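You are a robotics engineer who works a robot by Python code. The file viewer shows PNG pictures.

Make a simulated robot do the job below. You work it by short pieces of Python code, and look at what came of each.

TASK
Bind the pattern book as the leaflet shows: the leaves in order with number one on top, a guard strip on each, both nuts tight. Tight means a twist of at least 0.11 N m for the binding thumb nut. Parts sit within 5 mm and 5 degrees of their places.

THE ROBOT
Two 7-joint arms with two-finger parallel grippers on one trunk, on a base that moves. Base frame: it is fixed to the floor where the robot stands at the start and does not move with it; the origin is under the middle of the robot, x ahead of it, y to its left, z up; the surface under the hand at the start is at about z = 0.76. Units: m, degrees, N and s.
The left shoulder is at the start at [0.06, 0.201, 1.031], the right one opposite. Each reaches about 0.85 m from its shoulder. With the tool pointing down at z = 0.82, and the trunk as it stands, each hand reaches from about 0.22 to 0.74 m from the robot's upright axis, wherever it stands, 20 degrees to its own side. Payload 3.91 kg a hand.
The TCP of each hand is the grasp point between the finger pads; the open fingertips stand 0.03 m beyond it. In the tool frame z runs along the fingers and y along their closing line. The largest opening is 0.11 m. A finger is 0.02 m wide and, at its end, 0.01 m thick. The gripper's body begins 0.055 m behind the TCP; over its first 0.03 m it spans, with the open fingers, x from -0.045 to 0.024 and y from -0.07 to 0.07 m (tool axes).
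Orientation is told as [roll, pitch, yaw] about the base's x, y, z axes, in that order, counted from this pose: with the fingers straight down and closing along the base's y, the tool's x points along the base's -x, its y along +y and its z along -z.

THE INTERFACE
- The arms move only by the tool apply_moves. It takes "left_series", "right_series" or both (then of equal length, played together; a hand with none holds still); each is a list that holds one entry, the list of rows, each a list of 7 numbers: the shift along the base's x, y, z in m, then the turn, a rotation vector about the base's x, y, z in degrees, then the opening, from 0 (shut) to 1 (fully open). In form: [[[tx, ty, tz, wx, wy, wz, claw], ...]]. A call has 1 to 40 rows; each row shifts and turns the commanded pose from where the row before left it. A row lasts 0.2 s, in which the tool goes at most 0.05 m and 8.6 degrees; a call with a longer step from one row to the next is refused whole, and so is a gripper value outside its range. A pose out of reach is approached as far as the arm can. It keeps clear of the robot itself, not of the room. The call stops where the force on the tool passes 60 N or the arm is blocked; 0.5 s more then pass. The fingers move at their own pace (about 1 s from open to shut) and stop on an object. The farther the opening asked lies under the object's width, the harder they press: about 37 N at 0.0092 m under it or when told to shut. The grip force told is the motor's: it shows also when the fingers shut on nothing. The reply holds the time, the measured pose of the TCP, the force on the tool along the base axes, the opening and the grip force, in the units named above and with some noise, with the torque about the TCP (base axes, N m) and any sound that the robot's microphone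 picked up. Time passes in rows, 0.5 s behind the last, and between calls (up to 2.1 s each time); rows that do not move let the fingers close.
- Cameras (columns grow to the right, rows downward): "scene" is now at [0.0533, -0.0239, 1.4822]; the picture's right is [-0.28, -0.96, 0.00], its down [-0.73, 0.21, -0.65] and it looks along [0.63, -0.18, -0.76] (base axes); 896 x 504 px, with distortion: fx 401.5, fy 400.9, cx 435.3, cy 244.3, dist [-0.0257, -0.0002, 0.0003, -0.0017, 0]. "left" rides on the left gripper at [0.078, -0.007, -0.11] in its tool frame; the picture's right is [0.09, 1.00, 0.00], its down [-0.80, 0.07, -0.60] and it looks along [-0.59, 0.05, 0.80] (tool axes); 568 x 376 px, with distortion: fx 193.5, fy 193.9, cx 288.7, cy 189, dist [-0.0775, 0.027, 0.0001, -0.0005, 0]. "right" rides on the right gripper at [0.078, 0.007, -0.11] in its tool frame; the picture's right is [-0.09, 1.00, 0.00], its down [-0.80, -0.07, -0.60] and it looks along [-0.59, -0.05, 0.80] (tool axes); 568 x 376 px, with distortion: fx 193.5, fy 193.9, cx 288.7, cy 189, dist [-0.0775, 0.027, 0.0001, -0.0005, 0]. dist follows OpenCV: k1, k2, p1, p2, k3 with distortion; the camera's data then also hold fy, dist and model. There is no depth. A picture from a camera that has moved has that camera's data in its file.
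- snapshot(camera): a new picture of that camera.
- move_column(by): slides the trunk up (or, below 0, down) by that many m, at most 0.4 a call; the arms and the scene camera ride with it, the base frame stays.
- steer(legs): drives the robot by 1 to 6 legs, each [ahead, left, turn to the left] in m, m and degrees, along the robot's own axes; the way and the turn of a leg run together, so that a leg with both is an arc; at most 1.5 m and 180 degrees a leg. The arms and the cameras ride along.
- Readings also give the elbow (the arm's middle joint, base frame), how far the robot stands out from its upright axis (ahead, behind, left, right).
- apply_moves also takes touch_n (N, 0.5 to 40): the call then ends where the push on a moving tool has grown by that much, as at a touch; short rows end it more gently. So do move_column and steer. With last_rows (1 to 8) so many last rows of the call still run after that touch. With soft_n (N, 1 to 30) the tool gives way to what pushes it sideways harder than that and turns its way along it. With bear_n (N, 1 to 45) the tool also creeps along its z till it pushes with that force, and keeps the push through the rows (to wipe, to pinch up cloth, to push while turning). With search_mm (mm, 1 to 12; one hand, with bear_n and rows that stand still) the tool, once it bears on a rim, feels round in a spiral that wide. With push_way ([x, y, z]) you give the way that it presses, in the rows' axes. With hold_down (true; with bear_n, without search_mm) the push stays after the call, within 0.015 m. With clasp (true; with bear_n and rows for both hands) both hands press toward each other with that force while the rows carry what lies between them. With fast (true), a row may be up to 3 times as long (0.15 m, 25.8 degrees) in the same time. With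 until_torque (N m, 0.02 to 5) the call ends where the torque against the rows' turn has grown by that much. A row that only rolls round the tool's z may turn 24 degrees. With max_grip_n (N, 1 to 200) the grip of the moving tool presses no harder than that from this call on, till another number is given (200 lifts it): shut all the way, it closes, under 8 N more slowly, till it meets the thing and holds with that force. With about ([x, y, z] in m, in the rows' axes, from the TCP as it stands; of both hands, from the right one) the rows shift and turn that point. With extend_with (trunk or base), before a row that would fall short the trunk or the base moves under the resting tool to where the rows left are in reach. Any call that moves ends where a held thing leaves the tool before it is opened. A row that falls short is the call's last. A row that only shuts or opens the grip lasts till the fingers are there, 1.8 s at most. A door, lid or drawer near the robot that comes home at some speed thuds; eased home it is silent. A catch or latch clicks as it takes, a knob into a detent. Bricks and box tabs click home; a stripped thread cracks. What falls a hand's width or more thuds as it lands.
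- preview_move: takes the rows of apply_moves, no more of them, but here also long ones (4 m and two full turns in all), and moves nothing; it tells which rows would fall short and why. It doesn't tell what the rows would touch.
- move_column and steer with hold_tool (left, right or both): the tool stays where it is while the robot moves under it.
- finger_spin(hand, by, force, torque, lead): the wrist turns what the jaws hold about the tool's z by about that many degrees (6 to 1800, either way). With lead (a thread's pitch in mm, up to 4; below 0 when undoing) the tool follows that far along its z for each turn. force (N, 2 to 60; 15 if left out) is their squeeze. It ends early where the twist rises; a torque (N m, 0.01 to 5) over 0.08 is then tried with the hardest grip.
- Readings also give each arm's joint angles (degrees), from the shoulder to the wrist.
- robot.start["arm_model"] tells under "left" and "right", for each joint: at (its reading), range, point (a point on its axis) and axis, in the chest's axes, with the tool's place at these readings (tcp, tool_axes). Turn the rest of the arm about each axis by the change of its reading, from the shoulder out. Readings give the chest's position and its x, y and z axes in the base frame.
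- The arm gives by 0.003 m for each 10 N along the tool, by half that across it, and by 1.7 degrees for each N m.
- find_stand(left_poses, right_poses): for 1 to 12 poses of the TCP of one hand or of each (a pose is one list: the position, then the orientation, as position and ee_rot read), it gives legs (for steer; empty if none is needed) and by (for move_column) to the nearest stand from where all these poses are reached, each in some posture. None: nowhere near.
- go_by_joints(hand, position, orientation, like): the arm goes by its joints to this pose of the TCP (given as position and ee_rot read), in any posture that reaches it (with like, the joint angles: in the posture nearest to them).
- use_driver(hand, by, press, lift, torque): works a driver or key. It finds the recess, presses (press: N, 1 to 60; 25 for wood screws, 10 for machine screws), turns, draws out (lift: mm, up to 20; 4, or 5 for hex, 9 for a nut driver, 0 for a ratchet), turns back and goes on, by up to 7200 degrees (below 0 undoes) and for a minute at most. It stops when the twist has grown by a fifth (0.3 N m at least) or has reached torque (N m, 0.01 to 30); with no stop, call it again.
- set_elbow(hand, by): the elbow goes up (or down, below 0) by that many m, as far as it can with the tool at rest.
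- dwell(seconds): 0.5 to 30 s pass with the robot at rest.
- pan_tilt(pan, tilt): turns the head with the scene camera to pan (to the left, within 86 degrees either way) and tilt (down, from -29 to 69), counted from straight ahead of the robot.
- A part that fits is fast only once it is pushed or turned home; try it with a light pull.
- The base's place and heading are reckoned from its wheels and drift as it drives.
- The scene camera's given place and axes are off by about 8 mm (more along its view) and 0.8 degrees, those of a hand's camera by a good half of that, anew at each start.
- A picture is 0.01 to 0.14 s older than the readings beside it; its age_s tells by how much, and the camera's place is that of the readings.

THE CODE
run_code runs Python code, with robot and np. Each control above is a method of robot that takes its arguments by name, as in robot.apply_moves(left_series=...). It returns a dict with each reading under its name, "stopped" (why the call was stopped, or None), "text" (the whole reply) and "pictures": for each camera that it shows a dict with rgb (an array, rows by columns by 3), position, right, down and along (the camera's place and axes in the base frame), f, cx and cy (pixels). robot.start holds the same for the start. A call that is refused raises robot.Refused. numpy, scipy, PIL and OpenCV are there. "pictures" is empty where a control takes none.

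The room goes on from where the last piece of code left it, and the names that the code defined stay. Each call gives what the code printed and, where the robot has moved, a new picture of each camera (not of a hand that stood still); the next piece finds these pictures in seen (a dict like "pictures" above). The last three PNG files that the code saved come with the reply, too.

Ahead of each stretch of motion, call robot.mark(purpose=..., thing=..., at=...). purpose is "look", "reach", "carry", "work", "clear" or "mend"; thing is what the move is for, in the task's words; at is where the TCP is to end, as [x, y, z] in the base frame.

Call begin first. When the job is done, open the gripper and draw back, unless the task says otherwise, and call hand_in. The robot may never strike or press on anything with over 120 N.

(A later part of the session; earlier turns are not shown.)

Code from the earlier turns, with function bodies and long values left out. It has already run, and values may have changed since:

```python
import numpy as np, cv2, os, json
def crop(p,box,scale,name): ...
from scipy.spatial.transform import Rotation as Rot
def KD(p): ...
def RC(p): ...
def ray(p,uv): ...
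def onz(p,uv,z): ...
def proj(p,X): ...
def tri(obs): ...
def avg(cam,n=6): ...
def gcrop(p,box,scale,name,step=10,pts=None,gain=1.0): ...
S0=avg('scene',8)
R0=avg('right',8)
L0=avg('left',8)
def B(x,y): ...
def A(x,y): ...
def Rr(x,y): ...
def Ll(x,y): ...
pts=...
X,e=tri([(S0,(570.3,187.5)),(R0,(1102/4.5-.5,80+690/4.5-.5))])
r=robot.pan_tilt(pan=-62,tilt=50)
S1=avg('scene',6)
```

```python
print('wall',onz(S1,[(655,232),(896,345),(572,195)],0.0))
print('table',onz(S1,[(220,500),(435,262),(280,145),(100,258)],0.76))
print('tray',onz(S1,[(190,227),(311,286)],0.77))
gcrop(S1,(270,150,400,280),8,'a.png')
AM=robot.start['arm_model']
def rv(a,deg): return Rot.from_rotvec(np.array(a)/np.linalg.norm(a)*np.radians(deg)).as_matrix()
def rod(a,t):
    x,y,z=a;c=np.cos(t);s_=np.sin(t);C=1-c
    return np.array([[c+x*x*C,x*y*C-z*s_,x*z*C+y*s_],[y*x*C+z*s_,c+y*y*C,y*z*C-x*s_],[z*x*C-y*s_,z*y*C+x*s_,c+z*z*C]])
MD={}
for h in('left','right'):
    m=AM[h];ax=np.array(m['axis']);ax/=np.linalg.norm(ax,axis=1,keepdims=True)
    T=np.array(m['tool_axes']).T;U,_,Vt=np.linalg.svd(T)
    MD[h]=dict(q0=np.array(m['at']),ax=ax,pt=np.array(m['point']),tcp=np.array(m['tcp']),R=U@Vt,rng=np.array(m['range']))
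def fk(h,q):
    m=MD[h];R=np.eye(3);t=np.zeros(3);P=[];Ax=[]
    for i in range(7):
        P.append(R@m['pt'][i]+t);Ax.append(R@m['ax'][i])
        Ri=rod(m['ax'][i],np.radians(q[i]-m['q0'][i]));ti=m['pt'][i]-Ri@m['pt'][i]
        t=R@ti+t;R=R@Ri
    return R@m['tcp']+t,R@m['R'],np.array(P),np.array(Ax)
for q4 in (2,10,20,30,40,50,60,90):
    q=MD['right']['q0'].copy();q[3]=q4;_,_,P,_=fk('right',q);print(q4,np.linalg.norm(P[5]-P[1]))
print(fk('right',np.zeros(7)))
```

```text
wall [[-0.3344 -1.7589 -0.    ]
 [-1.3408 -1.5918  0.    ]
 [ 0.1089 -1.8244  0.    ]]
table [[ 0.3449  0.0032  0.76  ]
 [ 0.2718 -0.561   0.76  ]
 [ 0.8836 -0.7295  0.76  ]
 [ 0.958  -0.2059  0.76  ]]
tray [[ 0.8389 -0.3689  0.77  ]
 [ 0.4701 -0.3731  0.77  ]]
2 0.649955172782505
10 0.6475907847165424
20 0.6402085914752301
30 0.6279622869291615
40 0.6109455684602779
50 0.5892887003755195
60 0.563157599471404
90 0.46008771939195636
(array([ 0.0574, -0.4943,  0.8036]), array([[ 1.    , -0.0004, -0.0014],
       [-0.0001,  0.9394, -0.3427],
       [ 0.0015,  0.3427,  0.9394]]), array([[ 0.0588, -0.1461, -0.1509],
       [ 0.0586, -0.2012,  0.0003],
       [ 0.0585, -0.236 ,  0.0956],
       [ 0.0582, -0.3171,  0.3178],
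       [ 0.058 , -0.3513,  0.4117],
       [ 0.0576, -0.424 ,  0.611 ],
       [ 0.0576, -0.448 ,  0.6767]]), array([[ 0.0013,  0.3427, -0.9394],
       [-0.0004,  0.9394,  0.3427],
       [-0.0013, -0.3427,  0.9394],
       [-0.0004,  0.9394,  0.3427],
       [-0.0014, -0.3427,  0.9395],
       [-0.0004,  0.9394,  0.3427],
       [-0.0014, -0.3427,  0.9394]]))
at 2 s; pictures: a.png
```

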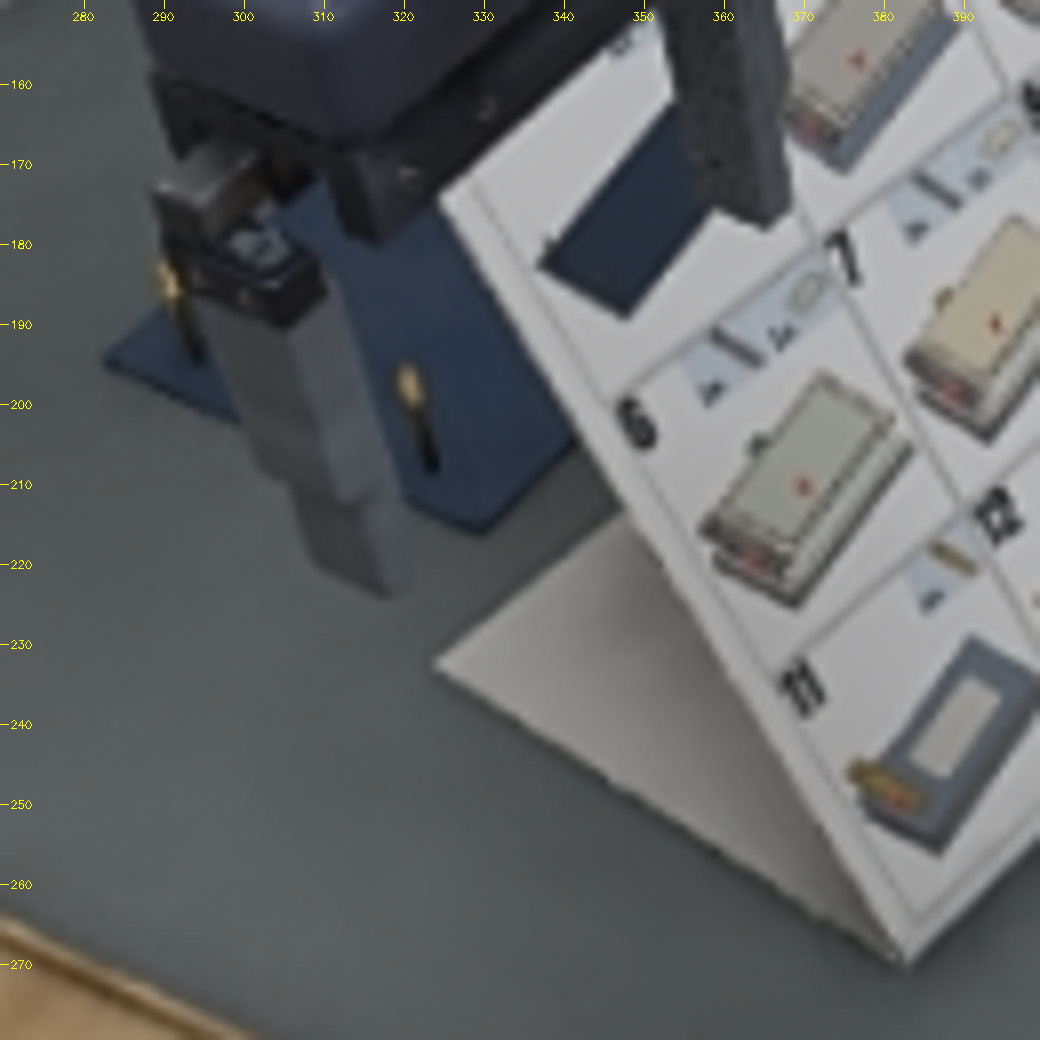

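```python
from scipy.optimize import least_squares
CAL={'scene':np.zeros(6),'left':np.zeros(6),'right':np.zeros(6)}
def corr(p,c):
    q=dict(p);M=RC(p)
    q['position']=np.array(p['position'])+M.T@c[:3]
    M2=Rot.from_rotvec(c[3:]).as_matrix()@M
    q['right'],q['down'],q['along']=M2
    return q
for p_,n in((S0,'scene'),(S1,'scene'),(L0,'left'),(R0,'right')): p_['cam']=n
def S1c(x,y): return (x/1.6-.5,y/1.6-.5)
def E1(x,y): return (270+x/8-.5,150+y/8-.5)
def E0(x,y): return (540+x/8-.5,150+y/8-.5)
def Rc(x,y): return (x/4.5-.5,80+y/4.5-.5)
pts['tray NR'].append((S1,S1c(496,459)))
pts['nut'].append((S1,S1c(388,427)))
pts['nut2']=[(S0,B(900,240)),(S1,S1c(316,389))]
pts['l3 h top'].append((S1,S1c(68,759)));pts['l3 h bot'].append((S1,S1c(159,793)))
pts['l3 TL'].append((S1,S1c(24,763)))
pts['lfBL']=[(S0,A(245,788)),(R0,Rc(1148,107)),(S1,E1(906,968))]
pts['lfBR']=[(S0,A(1030,688)),(R0,Rc(252,80))]
pts['lfback']=[(S0,E0(247,776)),(R0,Rc(1168,450)),(S1,E1(432,664))]
pts['cvFL']=[(S0,E0(131,351)),(R0,Rc(1141,670)),(S1,E1(102,358))]
pts['postF base']=[(S0,E0(214,402)),(R0,Rc(1112,648)),(S1,E1(201,360))]
pts['postF top']=[(S0,E0(244,310)),(R0,Rc(1102,688)),(S1,E1(168,275))]
zpri={'lfBL':0.761,'lfBR':0.761,'lfback':0.761,'cvFL':0.763,'postF base':0.763,'tray NL':.775,'tray NR':.775}
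keys=list(pts)
def res(x):
    c={'scene':x[:6],'left':x[6:12],'right':x[12:18]};r=[]
    r+=list(x[:6]/np.array([.005,.005,.008,.009,.009,.009]))
    for o in(6,12): r+=list(x[o:o+6]/np.array([.003,.003,.004,.005,.005,.005]))
    cache={}
    for i,k in enumerate(keys):
        X=x[19+3*i:22+3*i]
        for p,uv in pts[k]:
            if id(p) not in cache: cache[id(p)]=corr(p,c[p['cam']])
            r+=list((proj(cache[id(p)],X)-uv)/.5)
        if k in zpri: r.append((X[2]-zpri[k]-x[18])/.002)
    r.append(x[18]/.005)
    return np.array(r)
x0=np.r_[np.zeros(19),np.concatenate([tri(pts[k])[0] for k in keys])]
sol=least_squares(res,x0,loss='soft_l1');x=sol.x
print(sol.cost,x[:18].reshape(3,6),x[18])
CAL={'scene':x[:6],'left':x[6:12],'right':x[12:18]}
def C(p): return corr(p,CAL[p['cam']])
for i,k in enumerate(keys): print(k,x[19+3*i:22+3*i],np.round([proj(C(p),x[19+3*i:22+3*i])-uv for p,uv in pts[k]],1).tolist())
def plane(p,a,b):
    d=ray(p,[a,b]);n=np.cross(d[0],d[1]);n/=np.linalg.norm(n);return n,n@p['position']
def isect(p,uv,pl):
    d=ray(p,uv)[0];return p['position']+d*(pl[1]-pl[0]@p['position'])/(pl[0]@d)
pl=plane(C(R0),Rc(0,765),Rc(600,775))
print('top',[isect(C(S0),uv,pl) for uv in [(560+575/4,140+103/4),(560+690/4,140+96/4)]])
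pl=plane(C(R0),Rc(1148,107),Rc(1073,700))
print('left edge',isect(C(S0),E0(588,352),pl))
```

```text
21.628616168468568 [[ 0.0001 -0.0044 -0.0215 -0.0006  0.0076  0.0141]
 [-0.0009 -0.0017 -0.0034  0.0007  0.0029  0.0114]
 [-0.0038 -0.0026  0.0006 -0.0068  0.0034 -0.0003]] -0.0014311660897114225
l3 TL [0.5271 0.118  0.9174] [[0.1, 0.1], [0.0, 0.0], [-0.1, -0.0]]
l3 TR [ 0.5363 -0.119   0.916 ] [[-0.1, -0.4], [0.0, -0.3]]
l3 BL [0.4886 0.1164 0.7695] [[-0.5, -0.3], [-0.1, -0.3], [-0.2, -0.1]]
l3 BR [ 0.4976 -0.1188  0.7661] [[0.2, -0.2], [0.1, -0.0], [0.1, -0.2]]
l3 h top [0.5208 0.1049 0.8904] [[0.1, -0.1], [0.2, -0.1], [0.1, 0.2], [0.1, 0.0]]
l3 h bot [0.496  0.1037 0.7936] [[0.3, 0.0], [-0.0, 0.1], [0.0, 0.1], [-0.0, 0.2]]
l6 TR [ 0.5721 -0.1178  0.9164] [[0.0, 0.1], [-0.0, 0.1]]
l1 TR [ 0.608  -0.1159  0.9172] [[-0.0, -0.2], [0.0, -0.1]]
l8 TR [ 0.6444 -0.1159  0.9168] [[-0.0, -0.1], [-0.0, -0.1]]
l4 TR [ 0.6817 -0.1149  0.9168] [[0.0, 0.1], [0.0, 0.1]]
cv TR [ 0.7187 -0.1167  0.9224] [[0.1, 0.3], [0.0, 0.3]]
l5 TR [ 0.8294 -0.1104  0.9169] [[0.1, 0.2], [0.0, 0.2]]
tab3 [0.5325 0.021  0.9271] [[-0.5, 0.0], [-0.2, -0.1], [-0.2, 0.1]]
tab6 [ 0.5716 -0.052   0.9263] [[0.1, -0.0], [0.0, 0.1], [0.0, -0.1]]
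tab1 [0.6033 0.0717 0.9272] [[-0.0, -0.1], [0.0, -0.1]]
tab4 [ 0.6781 -0.0002  0.9284] [[0.5, -0.5], [0.2, -0.1], [0.3, -0.3]]
tab2 [0.7882 0.0537 0.9266] [[-0.0, 0.0], [-0.0, 0.0]]
tray NL [0.4639 0.1303 0.7725] [[-0.1, 0.1], [-0.2, 0.2], [0.0, -0.1]]
tray NR [ 0.4803 -0.3643  0.7723] [[-0.3, -0.1], [0.5, -0.0], [0.7, -0.5]]
nut [ 0.648  -0.3282  0.7759] [[0.3, 0.3], [-0.1, -0.0], [-0.4, -0.0]]
s1 hL [ 0.5054 -0.1716  0.7753] [[-0.2, 0.2], [-0.1, -0.0], [-0.1, 0.2]]
s1 hR [ 0.5091 -0.2731  0.7754] [[0.0, 0.1], [0.0, 0.1]]
s2 hL [ 0.5451 -0.1698  0.7754] [[0.0, 0.1], [0.0, 0.2]]
s2 hR [ 0.548  -0.2718  0.7745] [[0.0, 0.3], [-0.0, 0.1], [-0.0, 0.1]]
nut2 [ 0.8303 -0.3388  0.7422] [[0.0, -0.1], [0.0, 0.1]]
lfBL [ 0.3714 -0.483   0.7609] [[-1.3, 0.3], [-0.4, 0.1], [0.1, -0.2]]
lfBR [ 0.3156 -0.9052  0.7595] [[0.0, -0.1], [0.0, -0.1]]
lfback [ 0.5633 -0.5074  0.7601] [[0.0, 0.1], [-0.2, 0.3], [-0.0, 0.3]]
cvFL [ 0.7471 -0.5602  0.7615] [[0.3, -0.2], [-0.0, 0.1], [-0.1, 0.4]]
postF base [ 0.7177 -0.5758  0.762 ] [[0.0, -0.6], [-0.2, -1.0], [-0.2, 0.2]]
postF top [ 0.715  -0.5735  0.804 ] [[0.0, -0.0], [0.0, -0.3], [-0.1, -0.2]]
top [array([ 0.484 , -0.6665,  1.0364]), array([ 0.4701, -0.718 ,  1.0411])]
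left edge [ 0.4988 -0.4969  0.9924]
at 2 s; pictures: none, as the robot has not moved
```

```python
def nrm(v): v=np.array(v,float);return v/np.linalg.norm(v)
def Rz(d): return rv([0,0,1],d)
R_DOWN=np.diag([-1.,1,-1])
def eeR(e): return Rot.from_euler('xyz',e,degrees=True).as_matrix()@R_DOWN
def Ree(R): return Rot.from_matrix(R@R_DOWN.T).as_euler('xyz',degrees=True)
def swivel(h,P):
    S,E,W=P[1],P[3],P[5];a=nrm(W-S);up=nrm(np.array([0,0,1.])-a*a[2]);out=np.cross(up,a)*(1 if h=='left' else -1)
    e=E-S;return np.degrees(np.arctan2(e@out,e@up))
def ik(h,p,R,sw,q0=None):
    # p,R in chest frame; sw: elbow swivel, 0 = up, + = outward
    m=MD[h];q0=m['q0'] if q0 is None else np.array(q0,float)
    def f(q):
        t,Rq,P,_=fk(h,q)
        return np.r_[(t-p)*100,Rot.from_matrix(Rq@R.T).as_rotvec()*20,(swivel(h,P)-sw)*.02]
    lo,hi=m['rng'].T
    s_=least_squares(f,np.clip(q0,lo+1,hi-1),bounds=(lo,hi),x_scale=30,max_nfev=80)
    return s_.x,np.linalg.norm(s_.fun[:6])
# table frame (u,v)
TA=-8.0;T0=np.array([0.366,0,0]);RT=Rz(TA)
print('edge',(onz(C(S0),[(208,403),(828,315),(500,362)],0.76)-T0)@RT,(onz(C(S1),[(220,500),(435,262)],0.76)-T0)@RT,(onz(C(R0),[(50,51),(200,60),(350,72),(560,79)],0.76)-T0)@RT)
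print('panel',(onz(C(S0),[(309,468)],0.0)-T0)@RT,'shelf',(onz(C(S0),[(320,455),(450,438),(600,418)],0.08)-T0)@RT)
print('wall',(onz(C(S0),[(255,177),(560,152)],0.76)-T0)@RT)
print('base',onz(C(R0),[(390,32),(350,35),(324,5)],0.15),onz(C(L0),[(230,14)],0.15))
gcrop(S0,(300,40,600,200),4,'a.png',step=20)
gcrop(L0,(0,230,200,376),5,'b.png',step=20)
gcrop(R0,(440,250,568,376),6,'c.png',step=20)
def leafframe(yaw=2.0,lean=15):
    e1=Rz(yaw)@np.array([0,-1.,0]);e2=Rz(yaw)@np.array([np.sin(np.radians(lean)),0,np.cos(np.radians(lean))]);return e1,e2,np.cross(e1,e2)
def toolR(e1,e2): return np.c_[e2,np.cross(-e1,e2),-e1]
e1,e2,n=leafframe()
TR8=np.array([0.645,-0.1155,0.9165]);G=TR8-0.057*e2+0.006*e1;Rg=toolR(e1,e2);print(G,Ree(Rg))
ch=np.array([0.0026,0,1.0306])
for sw in(-20,0,20,45,70,90):
    q,e=ik('right',G-ch,Rg,sw,[-15,40,-30,50,-60,80,60]);P=fk('right',q)[2]+ch;print(sw,q.round(0),round(e,3),P[3],P[5])
```

```text
edge [[-0.014   0.3108  0.76  ]
 [ 0.0063 -0.9749  0.76  ]
 [-0.002  -0.2361  0.76  ]] [[-0.0231  0.0151  0.76  ]
 [-0.0071 -0.5689  0.76  ]] [[-0.003  -0.8549  0.76  ]
 [-0.0033 -0.5784  0.76  ]
 [ 0.0035 -0.2878  0.76  ]
 [-0.0052  0.1327  0.76  ]]
panel [0.0322 0.3097 0.    ] shelf [[ 0.0479  0.257   0.08  ]
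 [ 0.0468 -0.1671  0.08  ]
 [ 0.0424 -0.6877  0.08  ]]
wall [[ 0.6291  0.3284  0.76  ]
 [ 0.6365 -0.5753  0.76  ]]
base [[ 0.246   0.0409  0.15  ]
 [ 0.244  -0.132   0.15  ]
 [ 0.1364 -0.2455  0.15  ]] [0.2524 0.034  0.15  ]
[ 0.6305 -0.122   0.8614] [ -90.   75. -178.]
-20 [  5.  87. -39.  38. 100. 108.  68.] 0.0 [ 0.3972 -0.237   1.0389] [ 0.6376 -0.3269  0.8614]
0 [ 11.  84. -20.  38.  81. 102.  68.] 0.0 [ 0.3912 -0.2731  1.0451] [ 0.6376 -0.3269  0.8614]
20 [17. 83.  0. 38. 63. 95. 70.] 0.0 [ 0.3816 -0.3085  1.0389] [ 0.6376 -0.3269  0.8614]
45 [25. 84. 25. 38. 40. 88. 75.] 0.0 [ 0.3666 -0.3452  1.015 ] [ 0.6376 -0.3269  0.8614]
70 [31. 89. 49. 38. 16. 84. 83.] 0.0 [ 0.3508 -0.3672  0.9775] [ 0.6376 -0.3269  0.8614]
90 [34. 94. 68. 38. -4. 84. 90.] 0.0 [ 0.3396 -0.3714  0.9424] [ 0.6376 -0.3269  0.8614]
at 2 s; pictures: a.png, b.png, c.png
```

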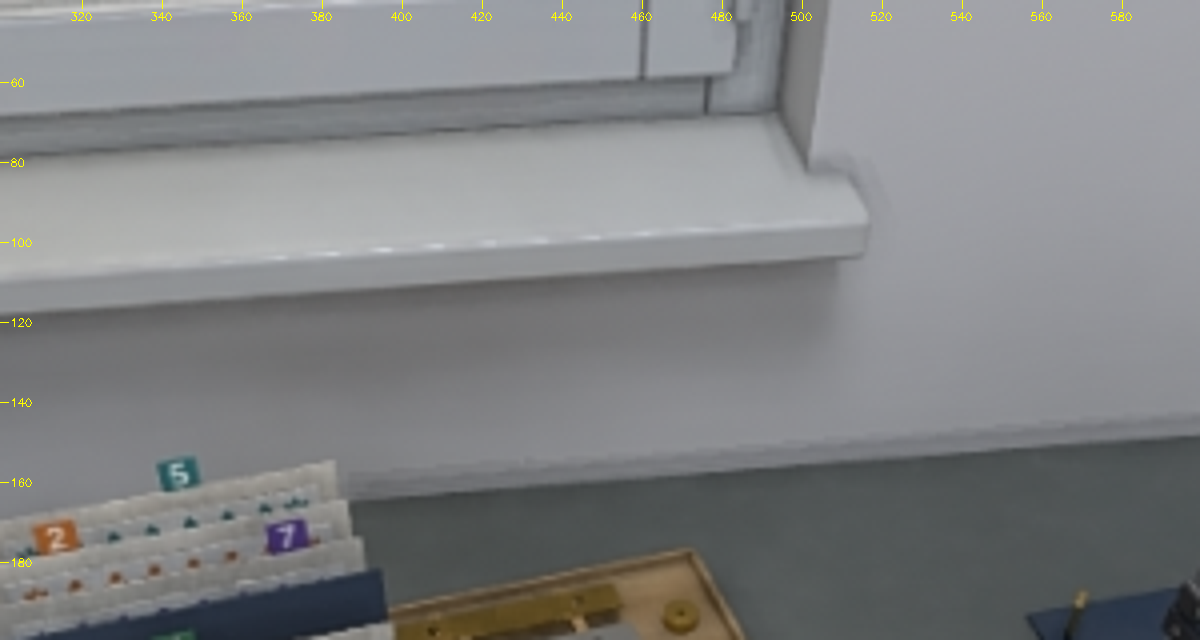

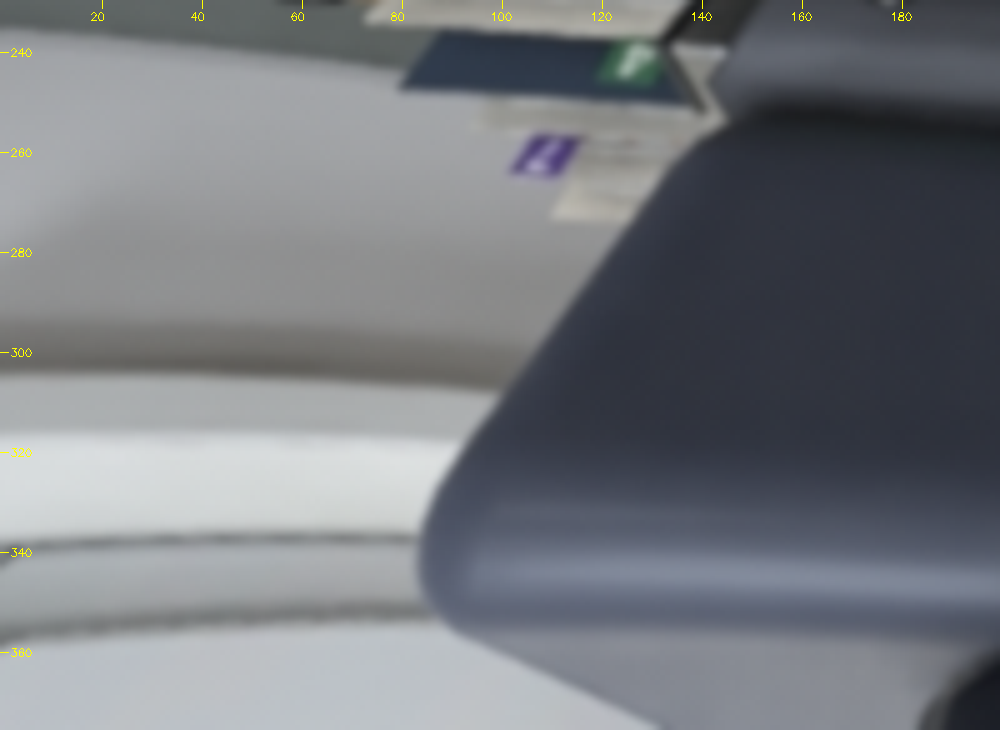

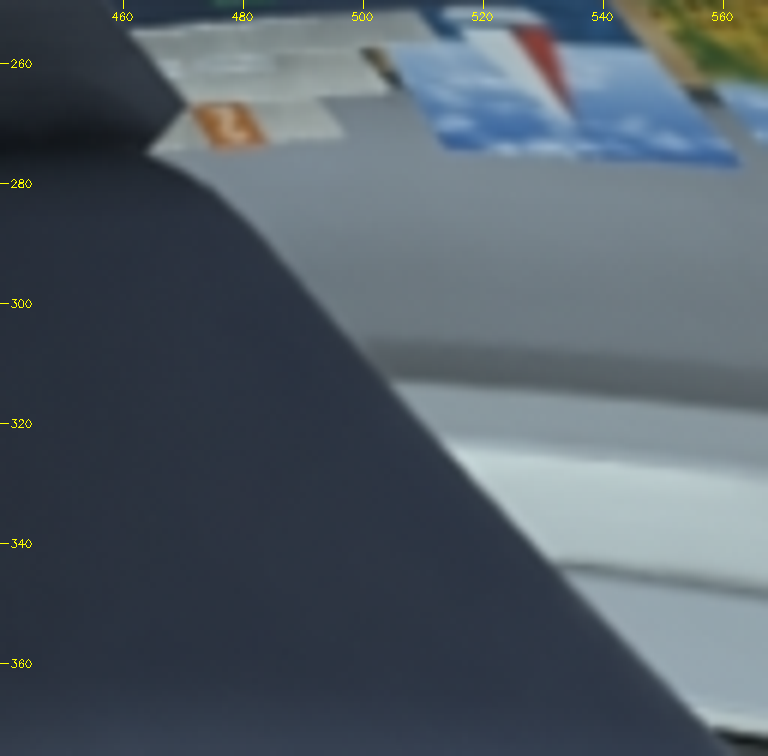

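```python
def uvz(X): return (np.array(X)-T0)@RT
def xyz(U): return np.array(U)@RT.T+T0
pl=plane(C(S0),(300,40+283/4),(510,40+227/4))
print('sill top front',[uvz(isect(C(L0),uv,pl)) for uv in[(10,316.5),(80,317)]],uvz(isect(C(R0),(550,328),pl)))
LFT=np.array([[0.3714,-0.483,0.761],[0.3156,-0.9052,0.761]]);print(uvz(LFT),uvz([0.484,-0.6665,1.0364]),uvz([0.4988,-0.4969,0.9924]),uvz([0.5633,-0.5074,0.76]))
print('posts',uvz(onz(C(S1),[E1(201,360),E1(430,472)],0.762)),onz(C(S1),[E1(201,360),E1(430,472),E1(102,358),E1(482,535)],0.762))
# leaflet as point cloud (table frame)
LF=np.array([[0.072+(0.215-0.072)*t,v,0.76+0.285*t] for t in np.linspace(0,1,20) for v in np.linspace(-0.475,-0.905,30)])
def segd(Pts,a,b):
    t=np.clip((Pts-a)@(b-a)/((b-a)@(b-a)),0,1);return np.linalg.norm(Pts-a-t[:,None]*(b-a),axis=1).min()
def clear(P,tcp,Pts=LF):
    return np.array([segd(Pts,P[1],P[3])-.055,np.linalg.norm(Pts-P[3],axis=1).min()-.075,segd(Pts,P[3],P[5])-.05,segd(Pts,P[5],tcp)-.07])
def tryp(h,stand,zc,p,R,sws,q0):
    Rb=Rz(stand[2]);c=np.array([stand[0],stand[1],zc])
    for sw in sws:
        q,e=ik(h,Rb.T@(p-c),Rb.T@R,sw,q0);t,_,P,_=fk(h,q);P=P@Rb.T+c
        print(' ',h,sw,q.round(0),'err',round(e,2),'elbow',P[3].round(3),'clear',clear(P,p).round(3))
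by=4.0 # book yaw in the table frame
def bookR(by,th):
    b1=Rz(by)@np.array([0,-np.cos(np.radians(th)),np.sin(np.radians(th))]);b2=Rz(by)@np.array([1.,0,0]);return b1,b2
b1,b2=bookR(by,9);M=np.array([0.378,-0.524,0.80])
pB=M+0.229*b1+0.019*b2;RB=toolR(b1,b2);print(pB)
pL=M+0.02*b2+np.array([0,0,0.03]);RL=Rz(by)@R_DOWN
for stand,zc in(((-0.23,-0.78,0),1.03),((-0.235,-0.82,0),1.03),((-0.245,-0.80,6),1.03),((-0.23,-0.80,0),1.0)):
    print(stand,zc)
    tryp('right',stand,zc,pB,RB,(0,20,45,70),[15,84,0,38,63,95,150])
    tryp('left',stand,zc,pL,RL,(-20,0,20,45),MD['left']['q0'])
```

```text
sill top front [array([ 0.5959, -0.2384,  0.9769]), array([ 0.5987, -0.1094,  0.9749])] [0.5645 0.3519 0.993 ]
[[ 0.0726 -0.4775  0.761 ]
 [ 0.0761 -0.9034  0.761 ]] [ 0.2096 -0.6436  1.0364] [ 0.2007 -0.4736  0.9924] [ 0.266 -0.475  0.76 ]
posts [[ 0.4287 -0.5221  0.762 ]
 [ 0.3279 -0.532   0.762 ]] [[ 0.7178 -0.5767  0.762 ]
 [ 0.6167 -0.5724  0.762 ]
 [ 0.7476 -0.5613  0.762 ]
 [ 0.584  -0.5582  0.762 ]]
[ 0.4127 -0.7483  0.8358]
(-0.23, -0.78, 0) 1.03
  right 0 [ -3.  90. -20.  35.  82.  86. 147.] err 0.0 elbow [ 0.166 -0.964  1.039] clear [ 0.017 -0.003  0.007  0.199]
  right 20 [  2.  89.  -1.  35.  63.  80. 149.] err 0.0 elbow [ 0.166 -0.997  1.033] clear [0.044 0.024 0.035 0.199]
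  right 45 [  9.  90.  23.  35.  38.  74. 154.] err 0.0 elbow [ 0.162 -1.032  1.011] clear [0.076 0.056 0.065 0.199]
  right 70 [ 15.  94.  47.  35.  12.  71. 161.] err 0.0 elbow [ 0.154 -1.055  0.977] clear [0.097 0.077 0.083 0.199]
  left -20 [-13.  67. -44.  57.  23.  63. -13.] err 0.0 elbow [ 0.132 -0.602  1.178] clear [0.102 0.082 0.028 0.113]
  left 0 [ -5.  62. -23.  57.  -0.  61.  -2.] err 0.0 elbow [ 0.127 -0.549  1.187] clear [0.112 0.092 0.031 0.113]
  left 20 [  5.  61.   0.  57. -23.  63.   9.] err 0.0 elbow [ 0.122 -0.497  1.178] clear [0.107 0.087 0.025 0.113]
  left 45 [ 18.  63.  28.  57. -49.  70.  20.] err 0.0 elbow [ 0.116 -0.441  1.142] clear [0.087 0.067 0.006 0.113]
(-0.235, -0.82, 0) 1.03
  right 0 [ -6.  93. -20.  29.  84.  83. 150.] err 0.0 elbow [ 0.159 -0.982  1.025] clear [0.032 0.012 0.022 0.199]
  right 20 [ -1.  92.  -1.  29.  64.  78. 152.] err 0.0 elbow [ 0.161 -1.01   1.021] clear [0.056 0.036 0.046 0.199]
  right 45 [  5.  93.  23.  29.  39.  73. 156.] err 0.0 elbow [ 0.16  -1.04   1.002] clear [0.084 0.064 0.071 0.199]
  right 70 [ 10.  97.  47.  29.  13.  70. 162.] err 0.0 elbow [ 0.154 -1.06   0.973] clear [0.102 0.082 0.088 0.199]
  left -20 [ -8.  67. -44.  53.  22.  65. -16.] err 0.0 elbow [ 0.132 -0.617  1.168] clear [0.094 0.074 0.023 0.113]
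  left 0 [ -1.  63. -22.  53.  -0.  63.  -5.] err 0.0 elbow [ 0.124 -0.568  1.177] clear [0.105 0.085 0.025 0.113]
  left 20 [  9.  61.   0.  53. -22.  65.   5.] err 0.0 elbow [ 0.116 -0.52   1.168] clear [0.103 0.083 0.019 0.113]
  left 45 [ 20.  64.  28.  53. -48.  71.  15.] err 0.0 elbow [ 0.108 -0.468  1.135] clear [ 0.085  0.065 -0.     0.113]
(-0.245, -0.8, 6) 1.03
  right 0 [  1.  87. -20.  37.  83.  85. 146.] err 0.0 elbow [ 0.171 -0.969  1.046] clear [0.02  0.    0.012 0.199]
  right 20 [  7.  86.  -1.  37.  64.  78. 148.] err 0.0 elbow [ 0.172 -1.005  1.04 ] clear [0.051 0.031 0.042 0.199]
  right 45 [ 14.  87.  24.  37.  39.  72. 153.] err 0.0 elbow [ 0.168 -1.043  1.016] clear [0.086 0.066 0.073 0.199]
  right 70 [ 21.  92.  47.  37.  12.  68. 161.] err 0.0 elbow [ 0.16  -1.068  0.98 ] clear [0.108 0.089 0.093 0.199]
  left -20 [-12.  75. -42.  40.  21.  71. -10.] err 0.0 elbow [ 0.112 -0.595  1.138] clear [0.084 0.064 0.003 0.113]
  left 0 [ -6.  71. -21.  40.  -0.  69.  -3.] err 0.0 elbow [ 0.108 -0.556  1.145] clear [0.092 0.072 0.006 0.113]
  left 20 [  0.  70.  -0.  40. -21.  71.   5.] err 0.0 elbow [ 0.104 -0.518  1.138] clear [0.09  0.07  0.001 0.113]
  left 45 [  9.  72.  26.  40. -47.  76.  13.] err 0.0 elbow [ 0.099 -0.478  1.112] clear [ 0.079  0.059 -0.013  0.113]
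(-0.23, -0.8, 0) 1.0
  right 0 [ -7.  86. -20.  38.  83.  84. 148.] err 0.0 elbow [ 0.164 -0.973  1.034] clear [0.024 0.004 0.015 0.199]
  right 20 [ -0.  85.  -1.  38.  64.  78. 150.] err 0.0 elbow [ 0.165 -1.009  1.028] clear [0.055 0.035 0.045 0.199]
  right 45 [  7.  87.  24.  38.  39.  71. 156.] err 0.0 elbow [ 0.163 -1.048  1.004] clear [0.09  0.07  0.077 0.199]
  right 70 [ 13.  91.  48.  38.  12.  68. 164.] err 0.0 elbow [ 0.157 -1.073  0.966] clear [0.112 0.094 0.098 0.199]
  left -20 [-13.  65. -45.  55.  22.  66. -14.] err 0.0 elbow [ 0.126 -0.611  1.16 ] clear [0.09  0.07  0.018 0.113]
  left 0 [ -4.  59. -23.  55.  -0.  65.  -4.] err 0.0 elbow [ 0.119 -0.56   1.169] clear [0.102 0.082 0.021 0.113]
  left 20 [  6.  58.   0.  55. -22.  66.   7.] err 0.0 elbow [ 0.113 -0.509  1.16 ] clear [0.099 0.079 0.014 0.113]
  left 45 [ 19.  60.  29.  55. -48.  73.  17.] err 0.0 elbow [ 0.107 -0.454  1.125] clear [ 0.081  0.061 -0.005  0.113]
at 2 s; pictures: none, as the robot has not moved
```

```python
from scipy.ndimage import gaussian_filter1d
from scipy.spatial.transform import Slerp
LAST=dict(robot.start)
def upd(r,show=True):
    global LAST
    LAST={**LAST,**{k:v for k,v in r.items() if k!='pictures'}}
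    if show:
        print('t',r.get('time_s'),'stopped:',r.get('stopped'),'base',r.get('robot x, y, heading'),'chest z',r['chest position'][2])
        for h in('left','right'):
            print(' ',h[0],r[h+'_position'],r[h+'_ee_rot'],'F',r[h+'_contact_force'],'T',r[h+'_wrist_torque'],'op',r[h+'_opening'],r[h+'_grasp_force'],'q',r[h+'_joint angles'],'elb',r[h+'_elbow'])
        known=('time_s','left_','right_','trunk travel','robot x','stands out','chest ','head pan')
        for ln in r['text'].split('\n'):
            if ln.strip() and not ln.startswith(known): print('  >>',ln)
    return r
def pose(h): return np.array(LAST[h+'_position'],float),eeR(LAST[h+'_ee_rot'])
GRIP={'left':1.0,'right':1.0}
def dense(start,wps,v,w,smooth):
    P=[start[0]];Q=[start[1]];O=[start[2]]
    for wp in wps:
        P.append(np.array(wp[0],float));Q.append(wp[1] if wp[1] is not None else Q[-1]);O.append(wp[2] if len(wp)>2 and wp[2] is not None else O[-1])
    T=[0]
    for i in range(1,len(P)):
        vv=wps[i-1][3] if len(wps[i-1])>3 else v
        T.append(T[-1]+max(np.linalg.norm(P[i]-P[i-1])/vv,np.degrees(Rot.from_matrix(Q[i]@Q[i-1].T).magnitude())/w,1e-3))
    T=np.array(T);t=np.linspace(0,T[-1],401)
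    p=np.array([np.interp(t,T,c) for c in np.array(P).T]).T;o=np.interp(t,T,O)
    q=Slerp(T,Rot.from_matrix(Q))(np.clip(t,0,T[-1])).as_quat()
    for i in range(1,len(q)):
        if q[i]@q[i-1]<0:q[i]*=-1
    if len(wps)>1 and smooth>0:
        sg=min(smooth/T[-1]*400,40);k=int(4*sg)+1
        def sm(a):
            e=np.r_[2*a[0]-a[k:0:-1],a,2*a[-1]-a[-2:-k-2:-1]];return gaussian_filter1d(e,sg,axis=0)[k:-k]
        p=sm(p);q=sm(q);q/=np.linalg.norm(q,axis=1,keepdims=True)
    return p,q,o,T[-1]
def plan(v=0.04,w=7.0,smooth=0.7,nmin=2,**hands):
    D={h:dense((*pose(h),GRIP[h]),wps,v,w,smooth) for h,wps in hands.items() if wps}
    N=max(nmin,int(np.ceil(max(d[3] for d in D.values())))+ (2 if max(d[3] for d in D.values())>3 else 1))
    sp=np.minimum(1,np.minimum(np.arange(N)+1,N-np.arange(N))/(2.5 if N>4 else 1.5));s_=np.r_[0,np.cumsum(sp)]/sp.sum()
    out={};path={}
    for h,(p,q,o,T) in D.items():
        x=s_*400;I=np.arange(401)
        pp=np.array([np.interp(x,I,c) for c in p.T]).T;rr=Rot.from_quat(np.array([np.interp(x,I,c) for c in q.T]).T);oo=np.interp(x,I,o)
        out[h]=[[*map(float,pp[i+1]-pp[i]),*map(float,np.degrees((rr[i+1]*rr[i].inv()).as_rotvec())),float(np.clip(oo[i+1],0,1))] for i in range(N)]
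        path[h]=(pp,rr.as_matrix())
    return out,path
def run(rows,show=True,**kw):
    r=robot.apply_moves(**{h+'_series':[v] for h,v in rows.items()},**kw)
    for h,v in rows.items(): GRIP[h]=v[-1][6]
    return upd(r,show)
def prev(rows):
    r=robot.preview_move(**{h+'_series':[v] for h,v in rows.items()});print('preview:',r['text'][:700]);return r
def chest():
    return np.array(LAST['chest position'],float),np.array(LAST['chest axes'],float).T
def cursw(h): return swivel(h,fk(h,LAST[h+'_joint angles'])[2])
def handpts(p,R):
    L=[[x,y,z] for x in(-.045,.024) for y in(-.07,0,.07) for z in(-.055,-.125)]+[[.1,0,-.11],[.1,0,-.13],[0,0,.03]]
    return p+np.array(L)@R.T
def check(h,path,sws,OB):
    c,Rc_=chest()
    for sw in sws:
        q=np.array(LAST[h+'_joint angles']);worst=np.ones(5)*9;em=0;qs=[]
        for p,R in zip(*path[h]):
            q,e=ik(h,Rc_.T@(p-c),Rc_.T@R,sw,q);P=fk(h,q)[2]@Rc_.T+c;em=max(em,e);qs.append(q)
            hp=handpts(p,R);dh=np.linalg.norm(OB[:,None]-hp[None],axis=2).min()
            worst=np.minimum(worst,np.r_[clear(P,p-R[:,2]*0.1,OB),dh])
        print(' ',h,'sw',sw,'clear',worst.round(3),'err',round(em,2),'qmin',np.min(qs,0).round(0),'qmax',np.max(qs,0).round(0))
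def shot(cam,n=5):
    p=avg(cam,n);p['cam']=cam;return p
print(cursw('left'),cursw('right'))
H=G+0.115*e2+0.005*e1
p0,R0_=pose('right')
Rm=Slerp([0,1],Rot.from_matrix([R0_,Rg]))(0.65).as_matrix()
rows,path=plan(right=[([0.53,-0.20,1.09],Rm,0.4),(H,Rg,0.19)])
print(len(rows['right']));check('right',path,(10,30,50),xyz(LF));prev(rows)
```

```text
21.475601485394634 21.502145332503662
21
  right sw 10 clear [0.198 0.178 0.126 0.126 0.115] err 0.06 qmin [-56.  10. -84.  33.  -8.  77. -26.] qmax [ 10.  75.  -3.  93.  75. 115.  82.]
  right sw 30 clear [0.174 0.154 0.112 0.126 0.115] err 0.0 qmin [ 16.   5.  11.  33. -24.  81. -11.] qmax [ 84.  75.  70.  93.  56. 113.  85.]
  right sw 50 clear [0.153 0.133 0.098 0.126 0.115] err 0.0 qmin [ 21.  19.  31.  33. -39.  89.   2.] qmax [ 93.  77.  94.  93.  37. 112.  89.]
preview: every row is in reach
at 2 s; pictures: scene
```

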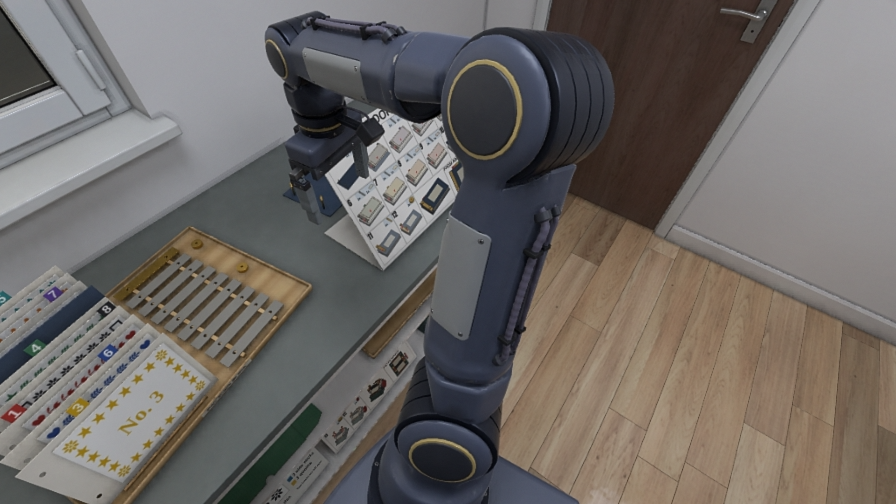

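```python
robot.mark(purpose='reach',thing='leaf 8',at=list(map(float,G)))
upd(robot.pan_tilt(pan=-15,tilt=48),False)
r=run(rows);print(cursw('right'))
R2=shot('right');S2=shot('scene')
gcrop(R2,(140,0,440,250),4,'a.png',step=20)
```

```text
t 9.0 stopped: None base [-0.0004, 0.0014, -0.1] chest z 1.0307
  l [0.4345, 0.2978, 1.0395] [0.0, 0.1, 0.0] F [0.1, 0.4, 0.0] T [-0.01, 0.03, 0.0] op 0.11 0.2 q [-2.7, 12.8, -6.2, 95.1, -19.7, 71.9, 2.8] elb [0.1349, 0.3133, 1.3417]
  r [0.6624, -0.1265, 0.974] [-88.8, 75.0, -177.0] F [0.0, 0.3, 0.7] T [-0.04, 0.01, -0.01] op 0.0207 0.0 q [15.5, 74.8, 8.8, 33.3, 57.9, 95.0, 84.5] elb [0.3729, -0.3163, 1.0855]
  >> right joints allow a turn about the tool's z of: [90.0, -260.0]
28.06666111704154
at 9 s; pictures: scene, right, a.png
```

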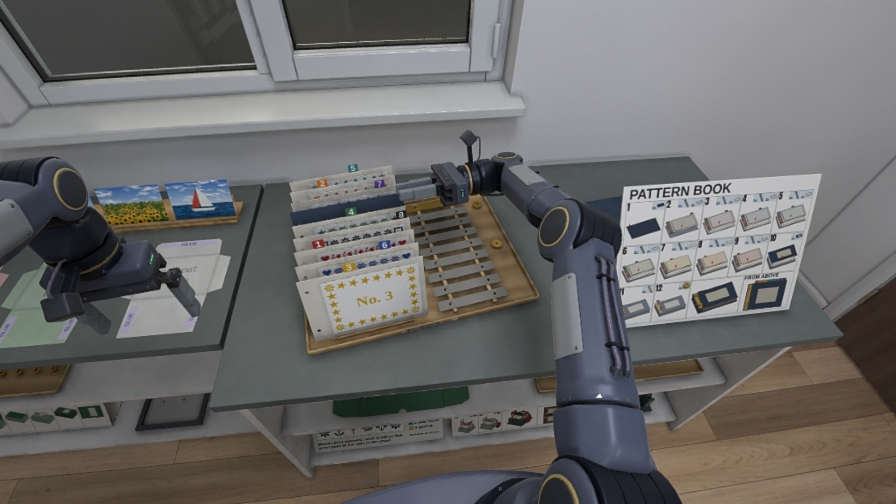

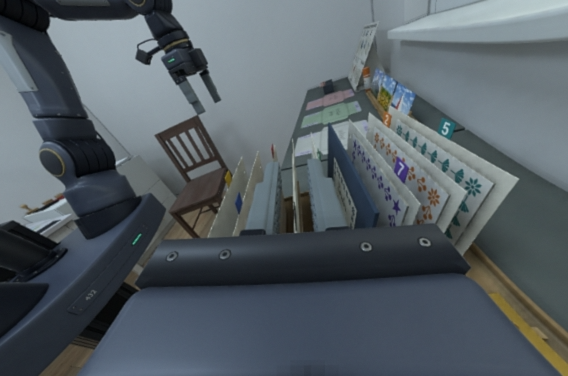

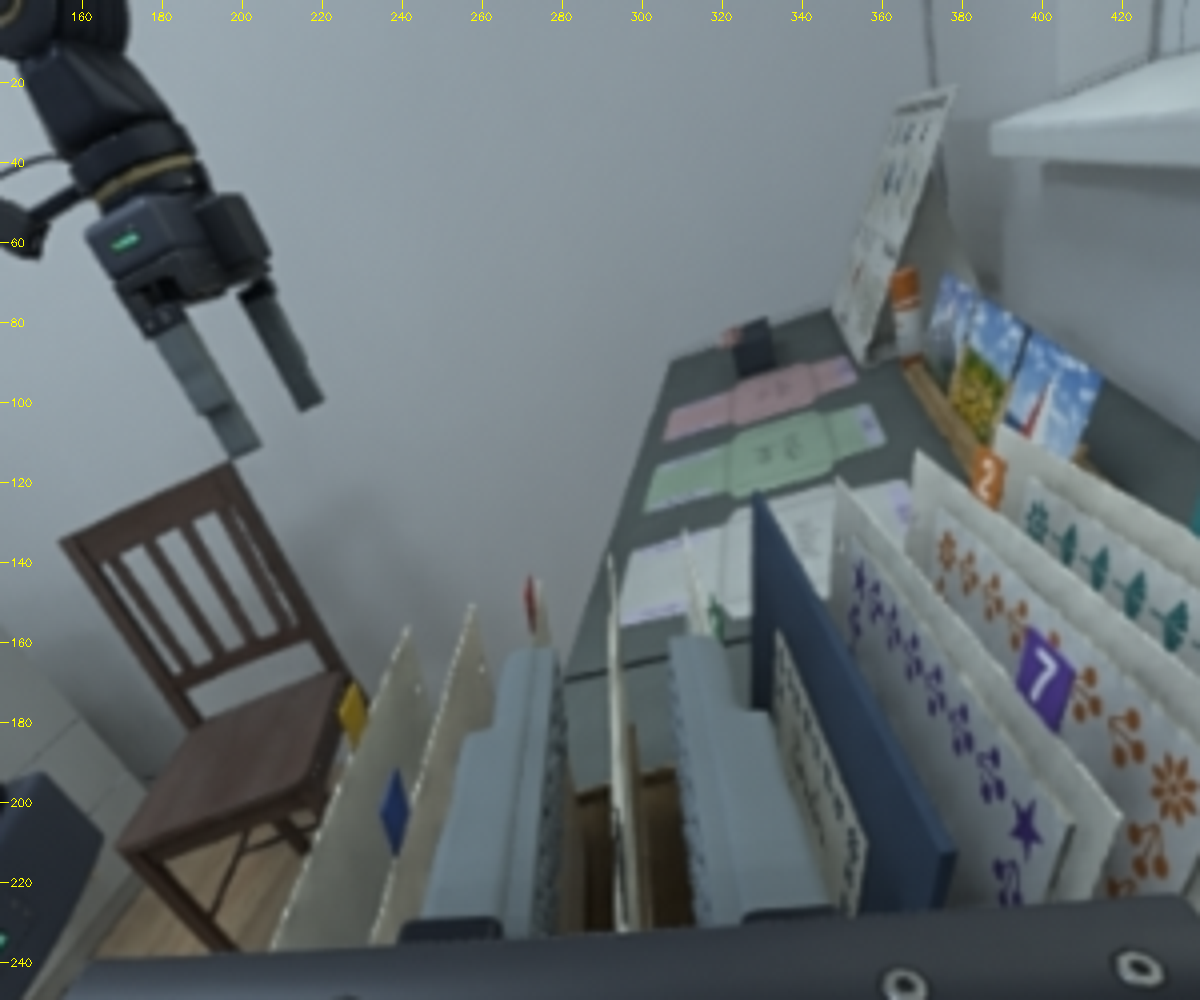

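```python
gcrop(S2,(610,165,830,335),6,'a.png',step=20,gain=1.15)
gcrop(R2,(370,90,540,280),6,'b.png',step=10,gain=1.15)
gcrop(S2,(280,155,550,360),5,'c.png',step=20,gain=1.15)
```

```text
at 9 s; pictures: a.png, b.png, c.png
```

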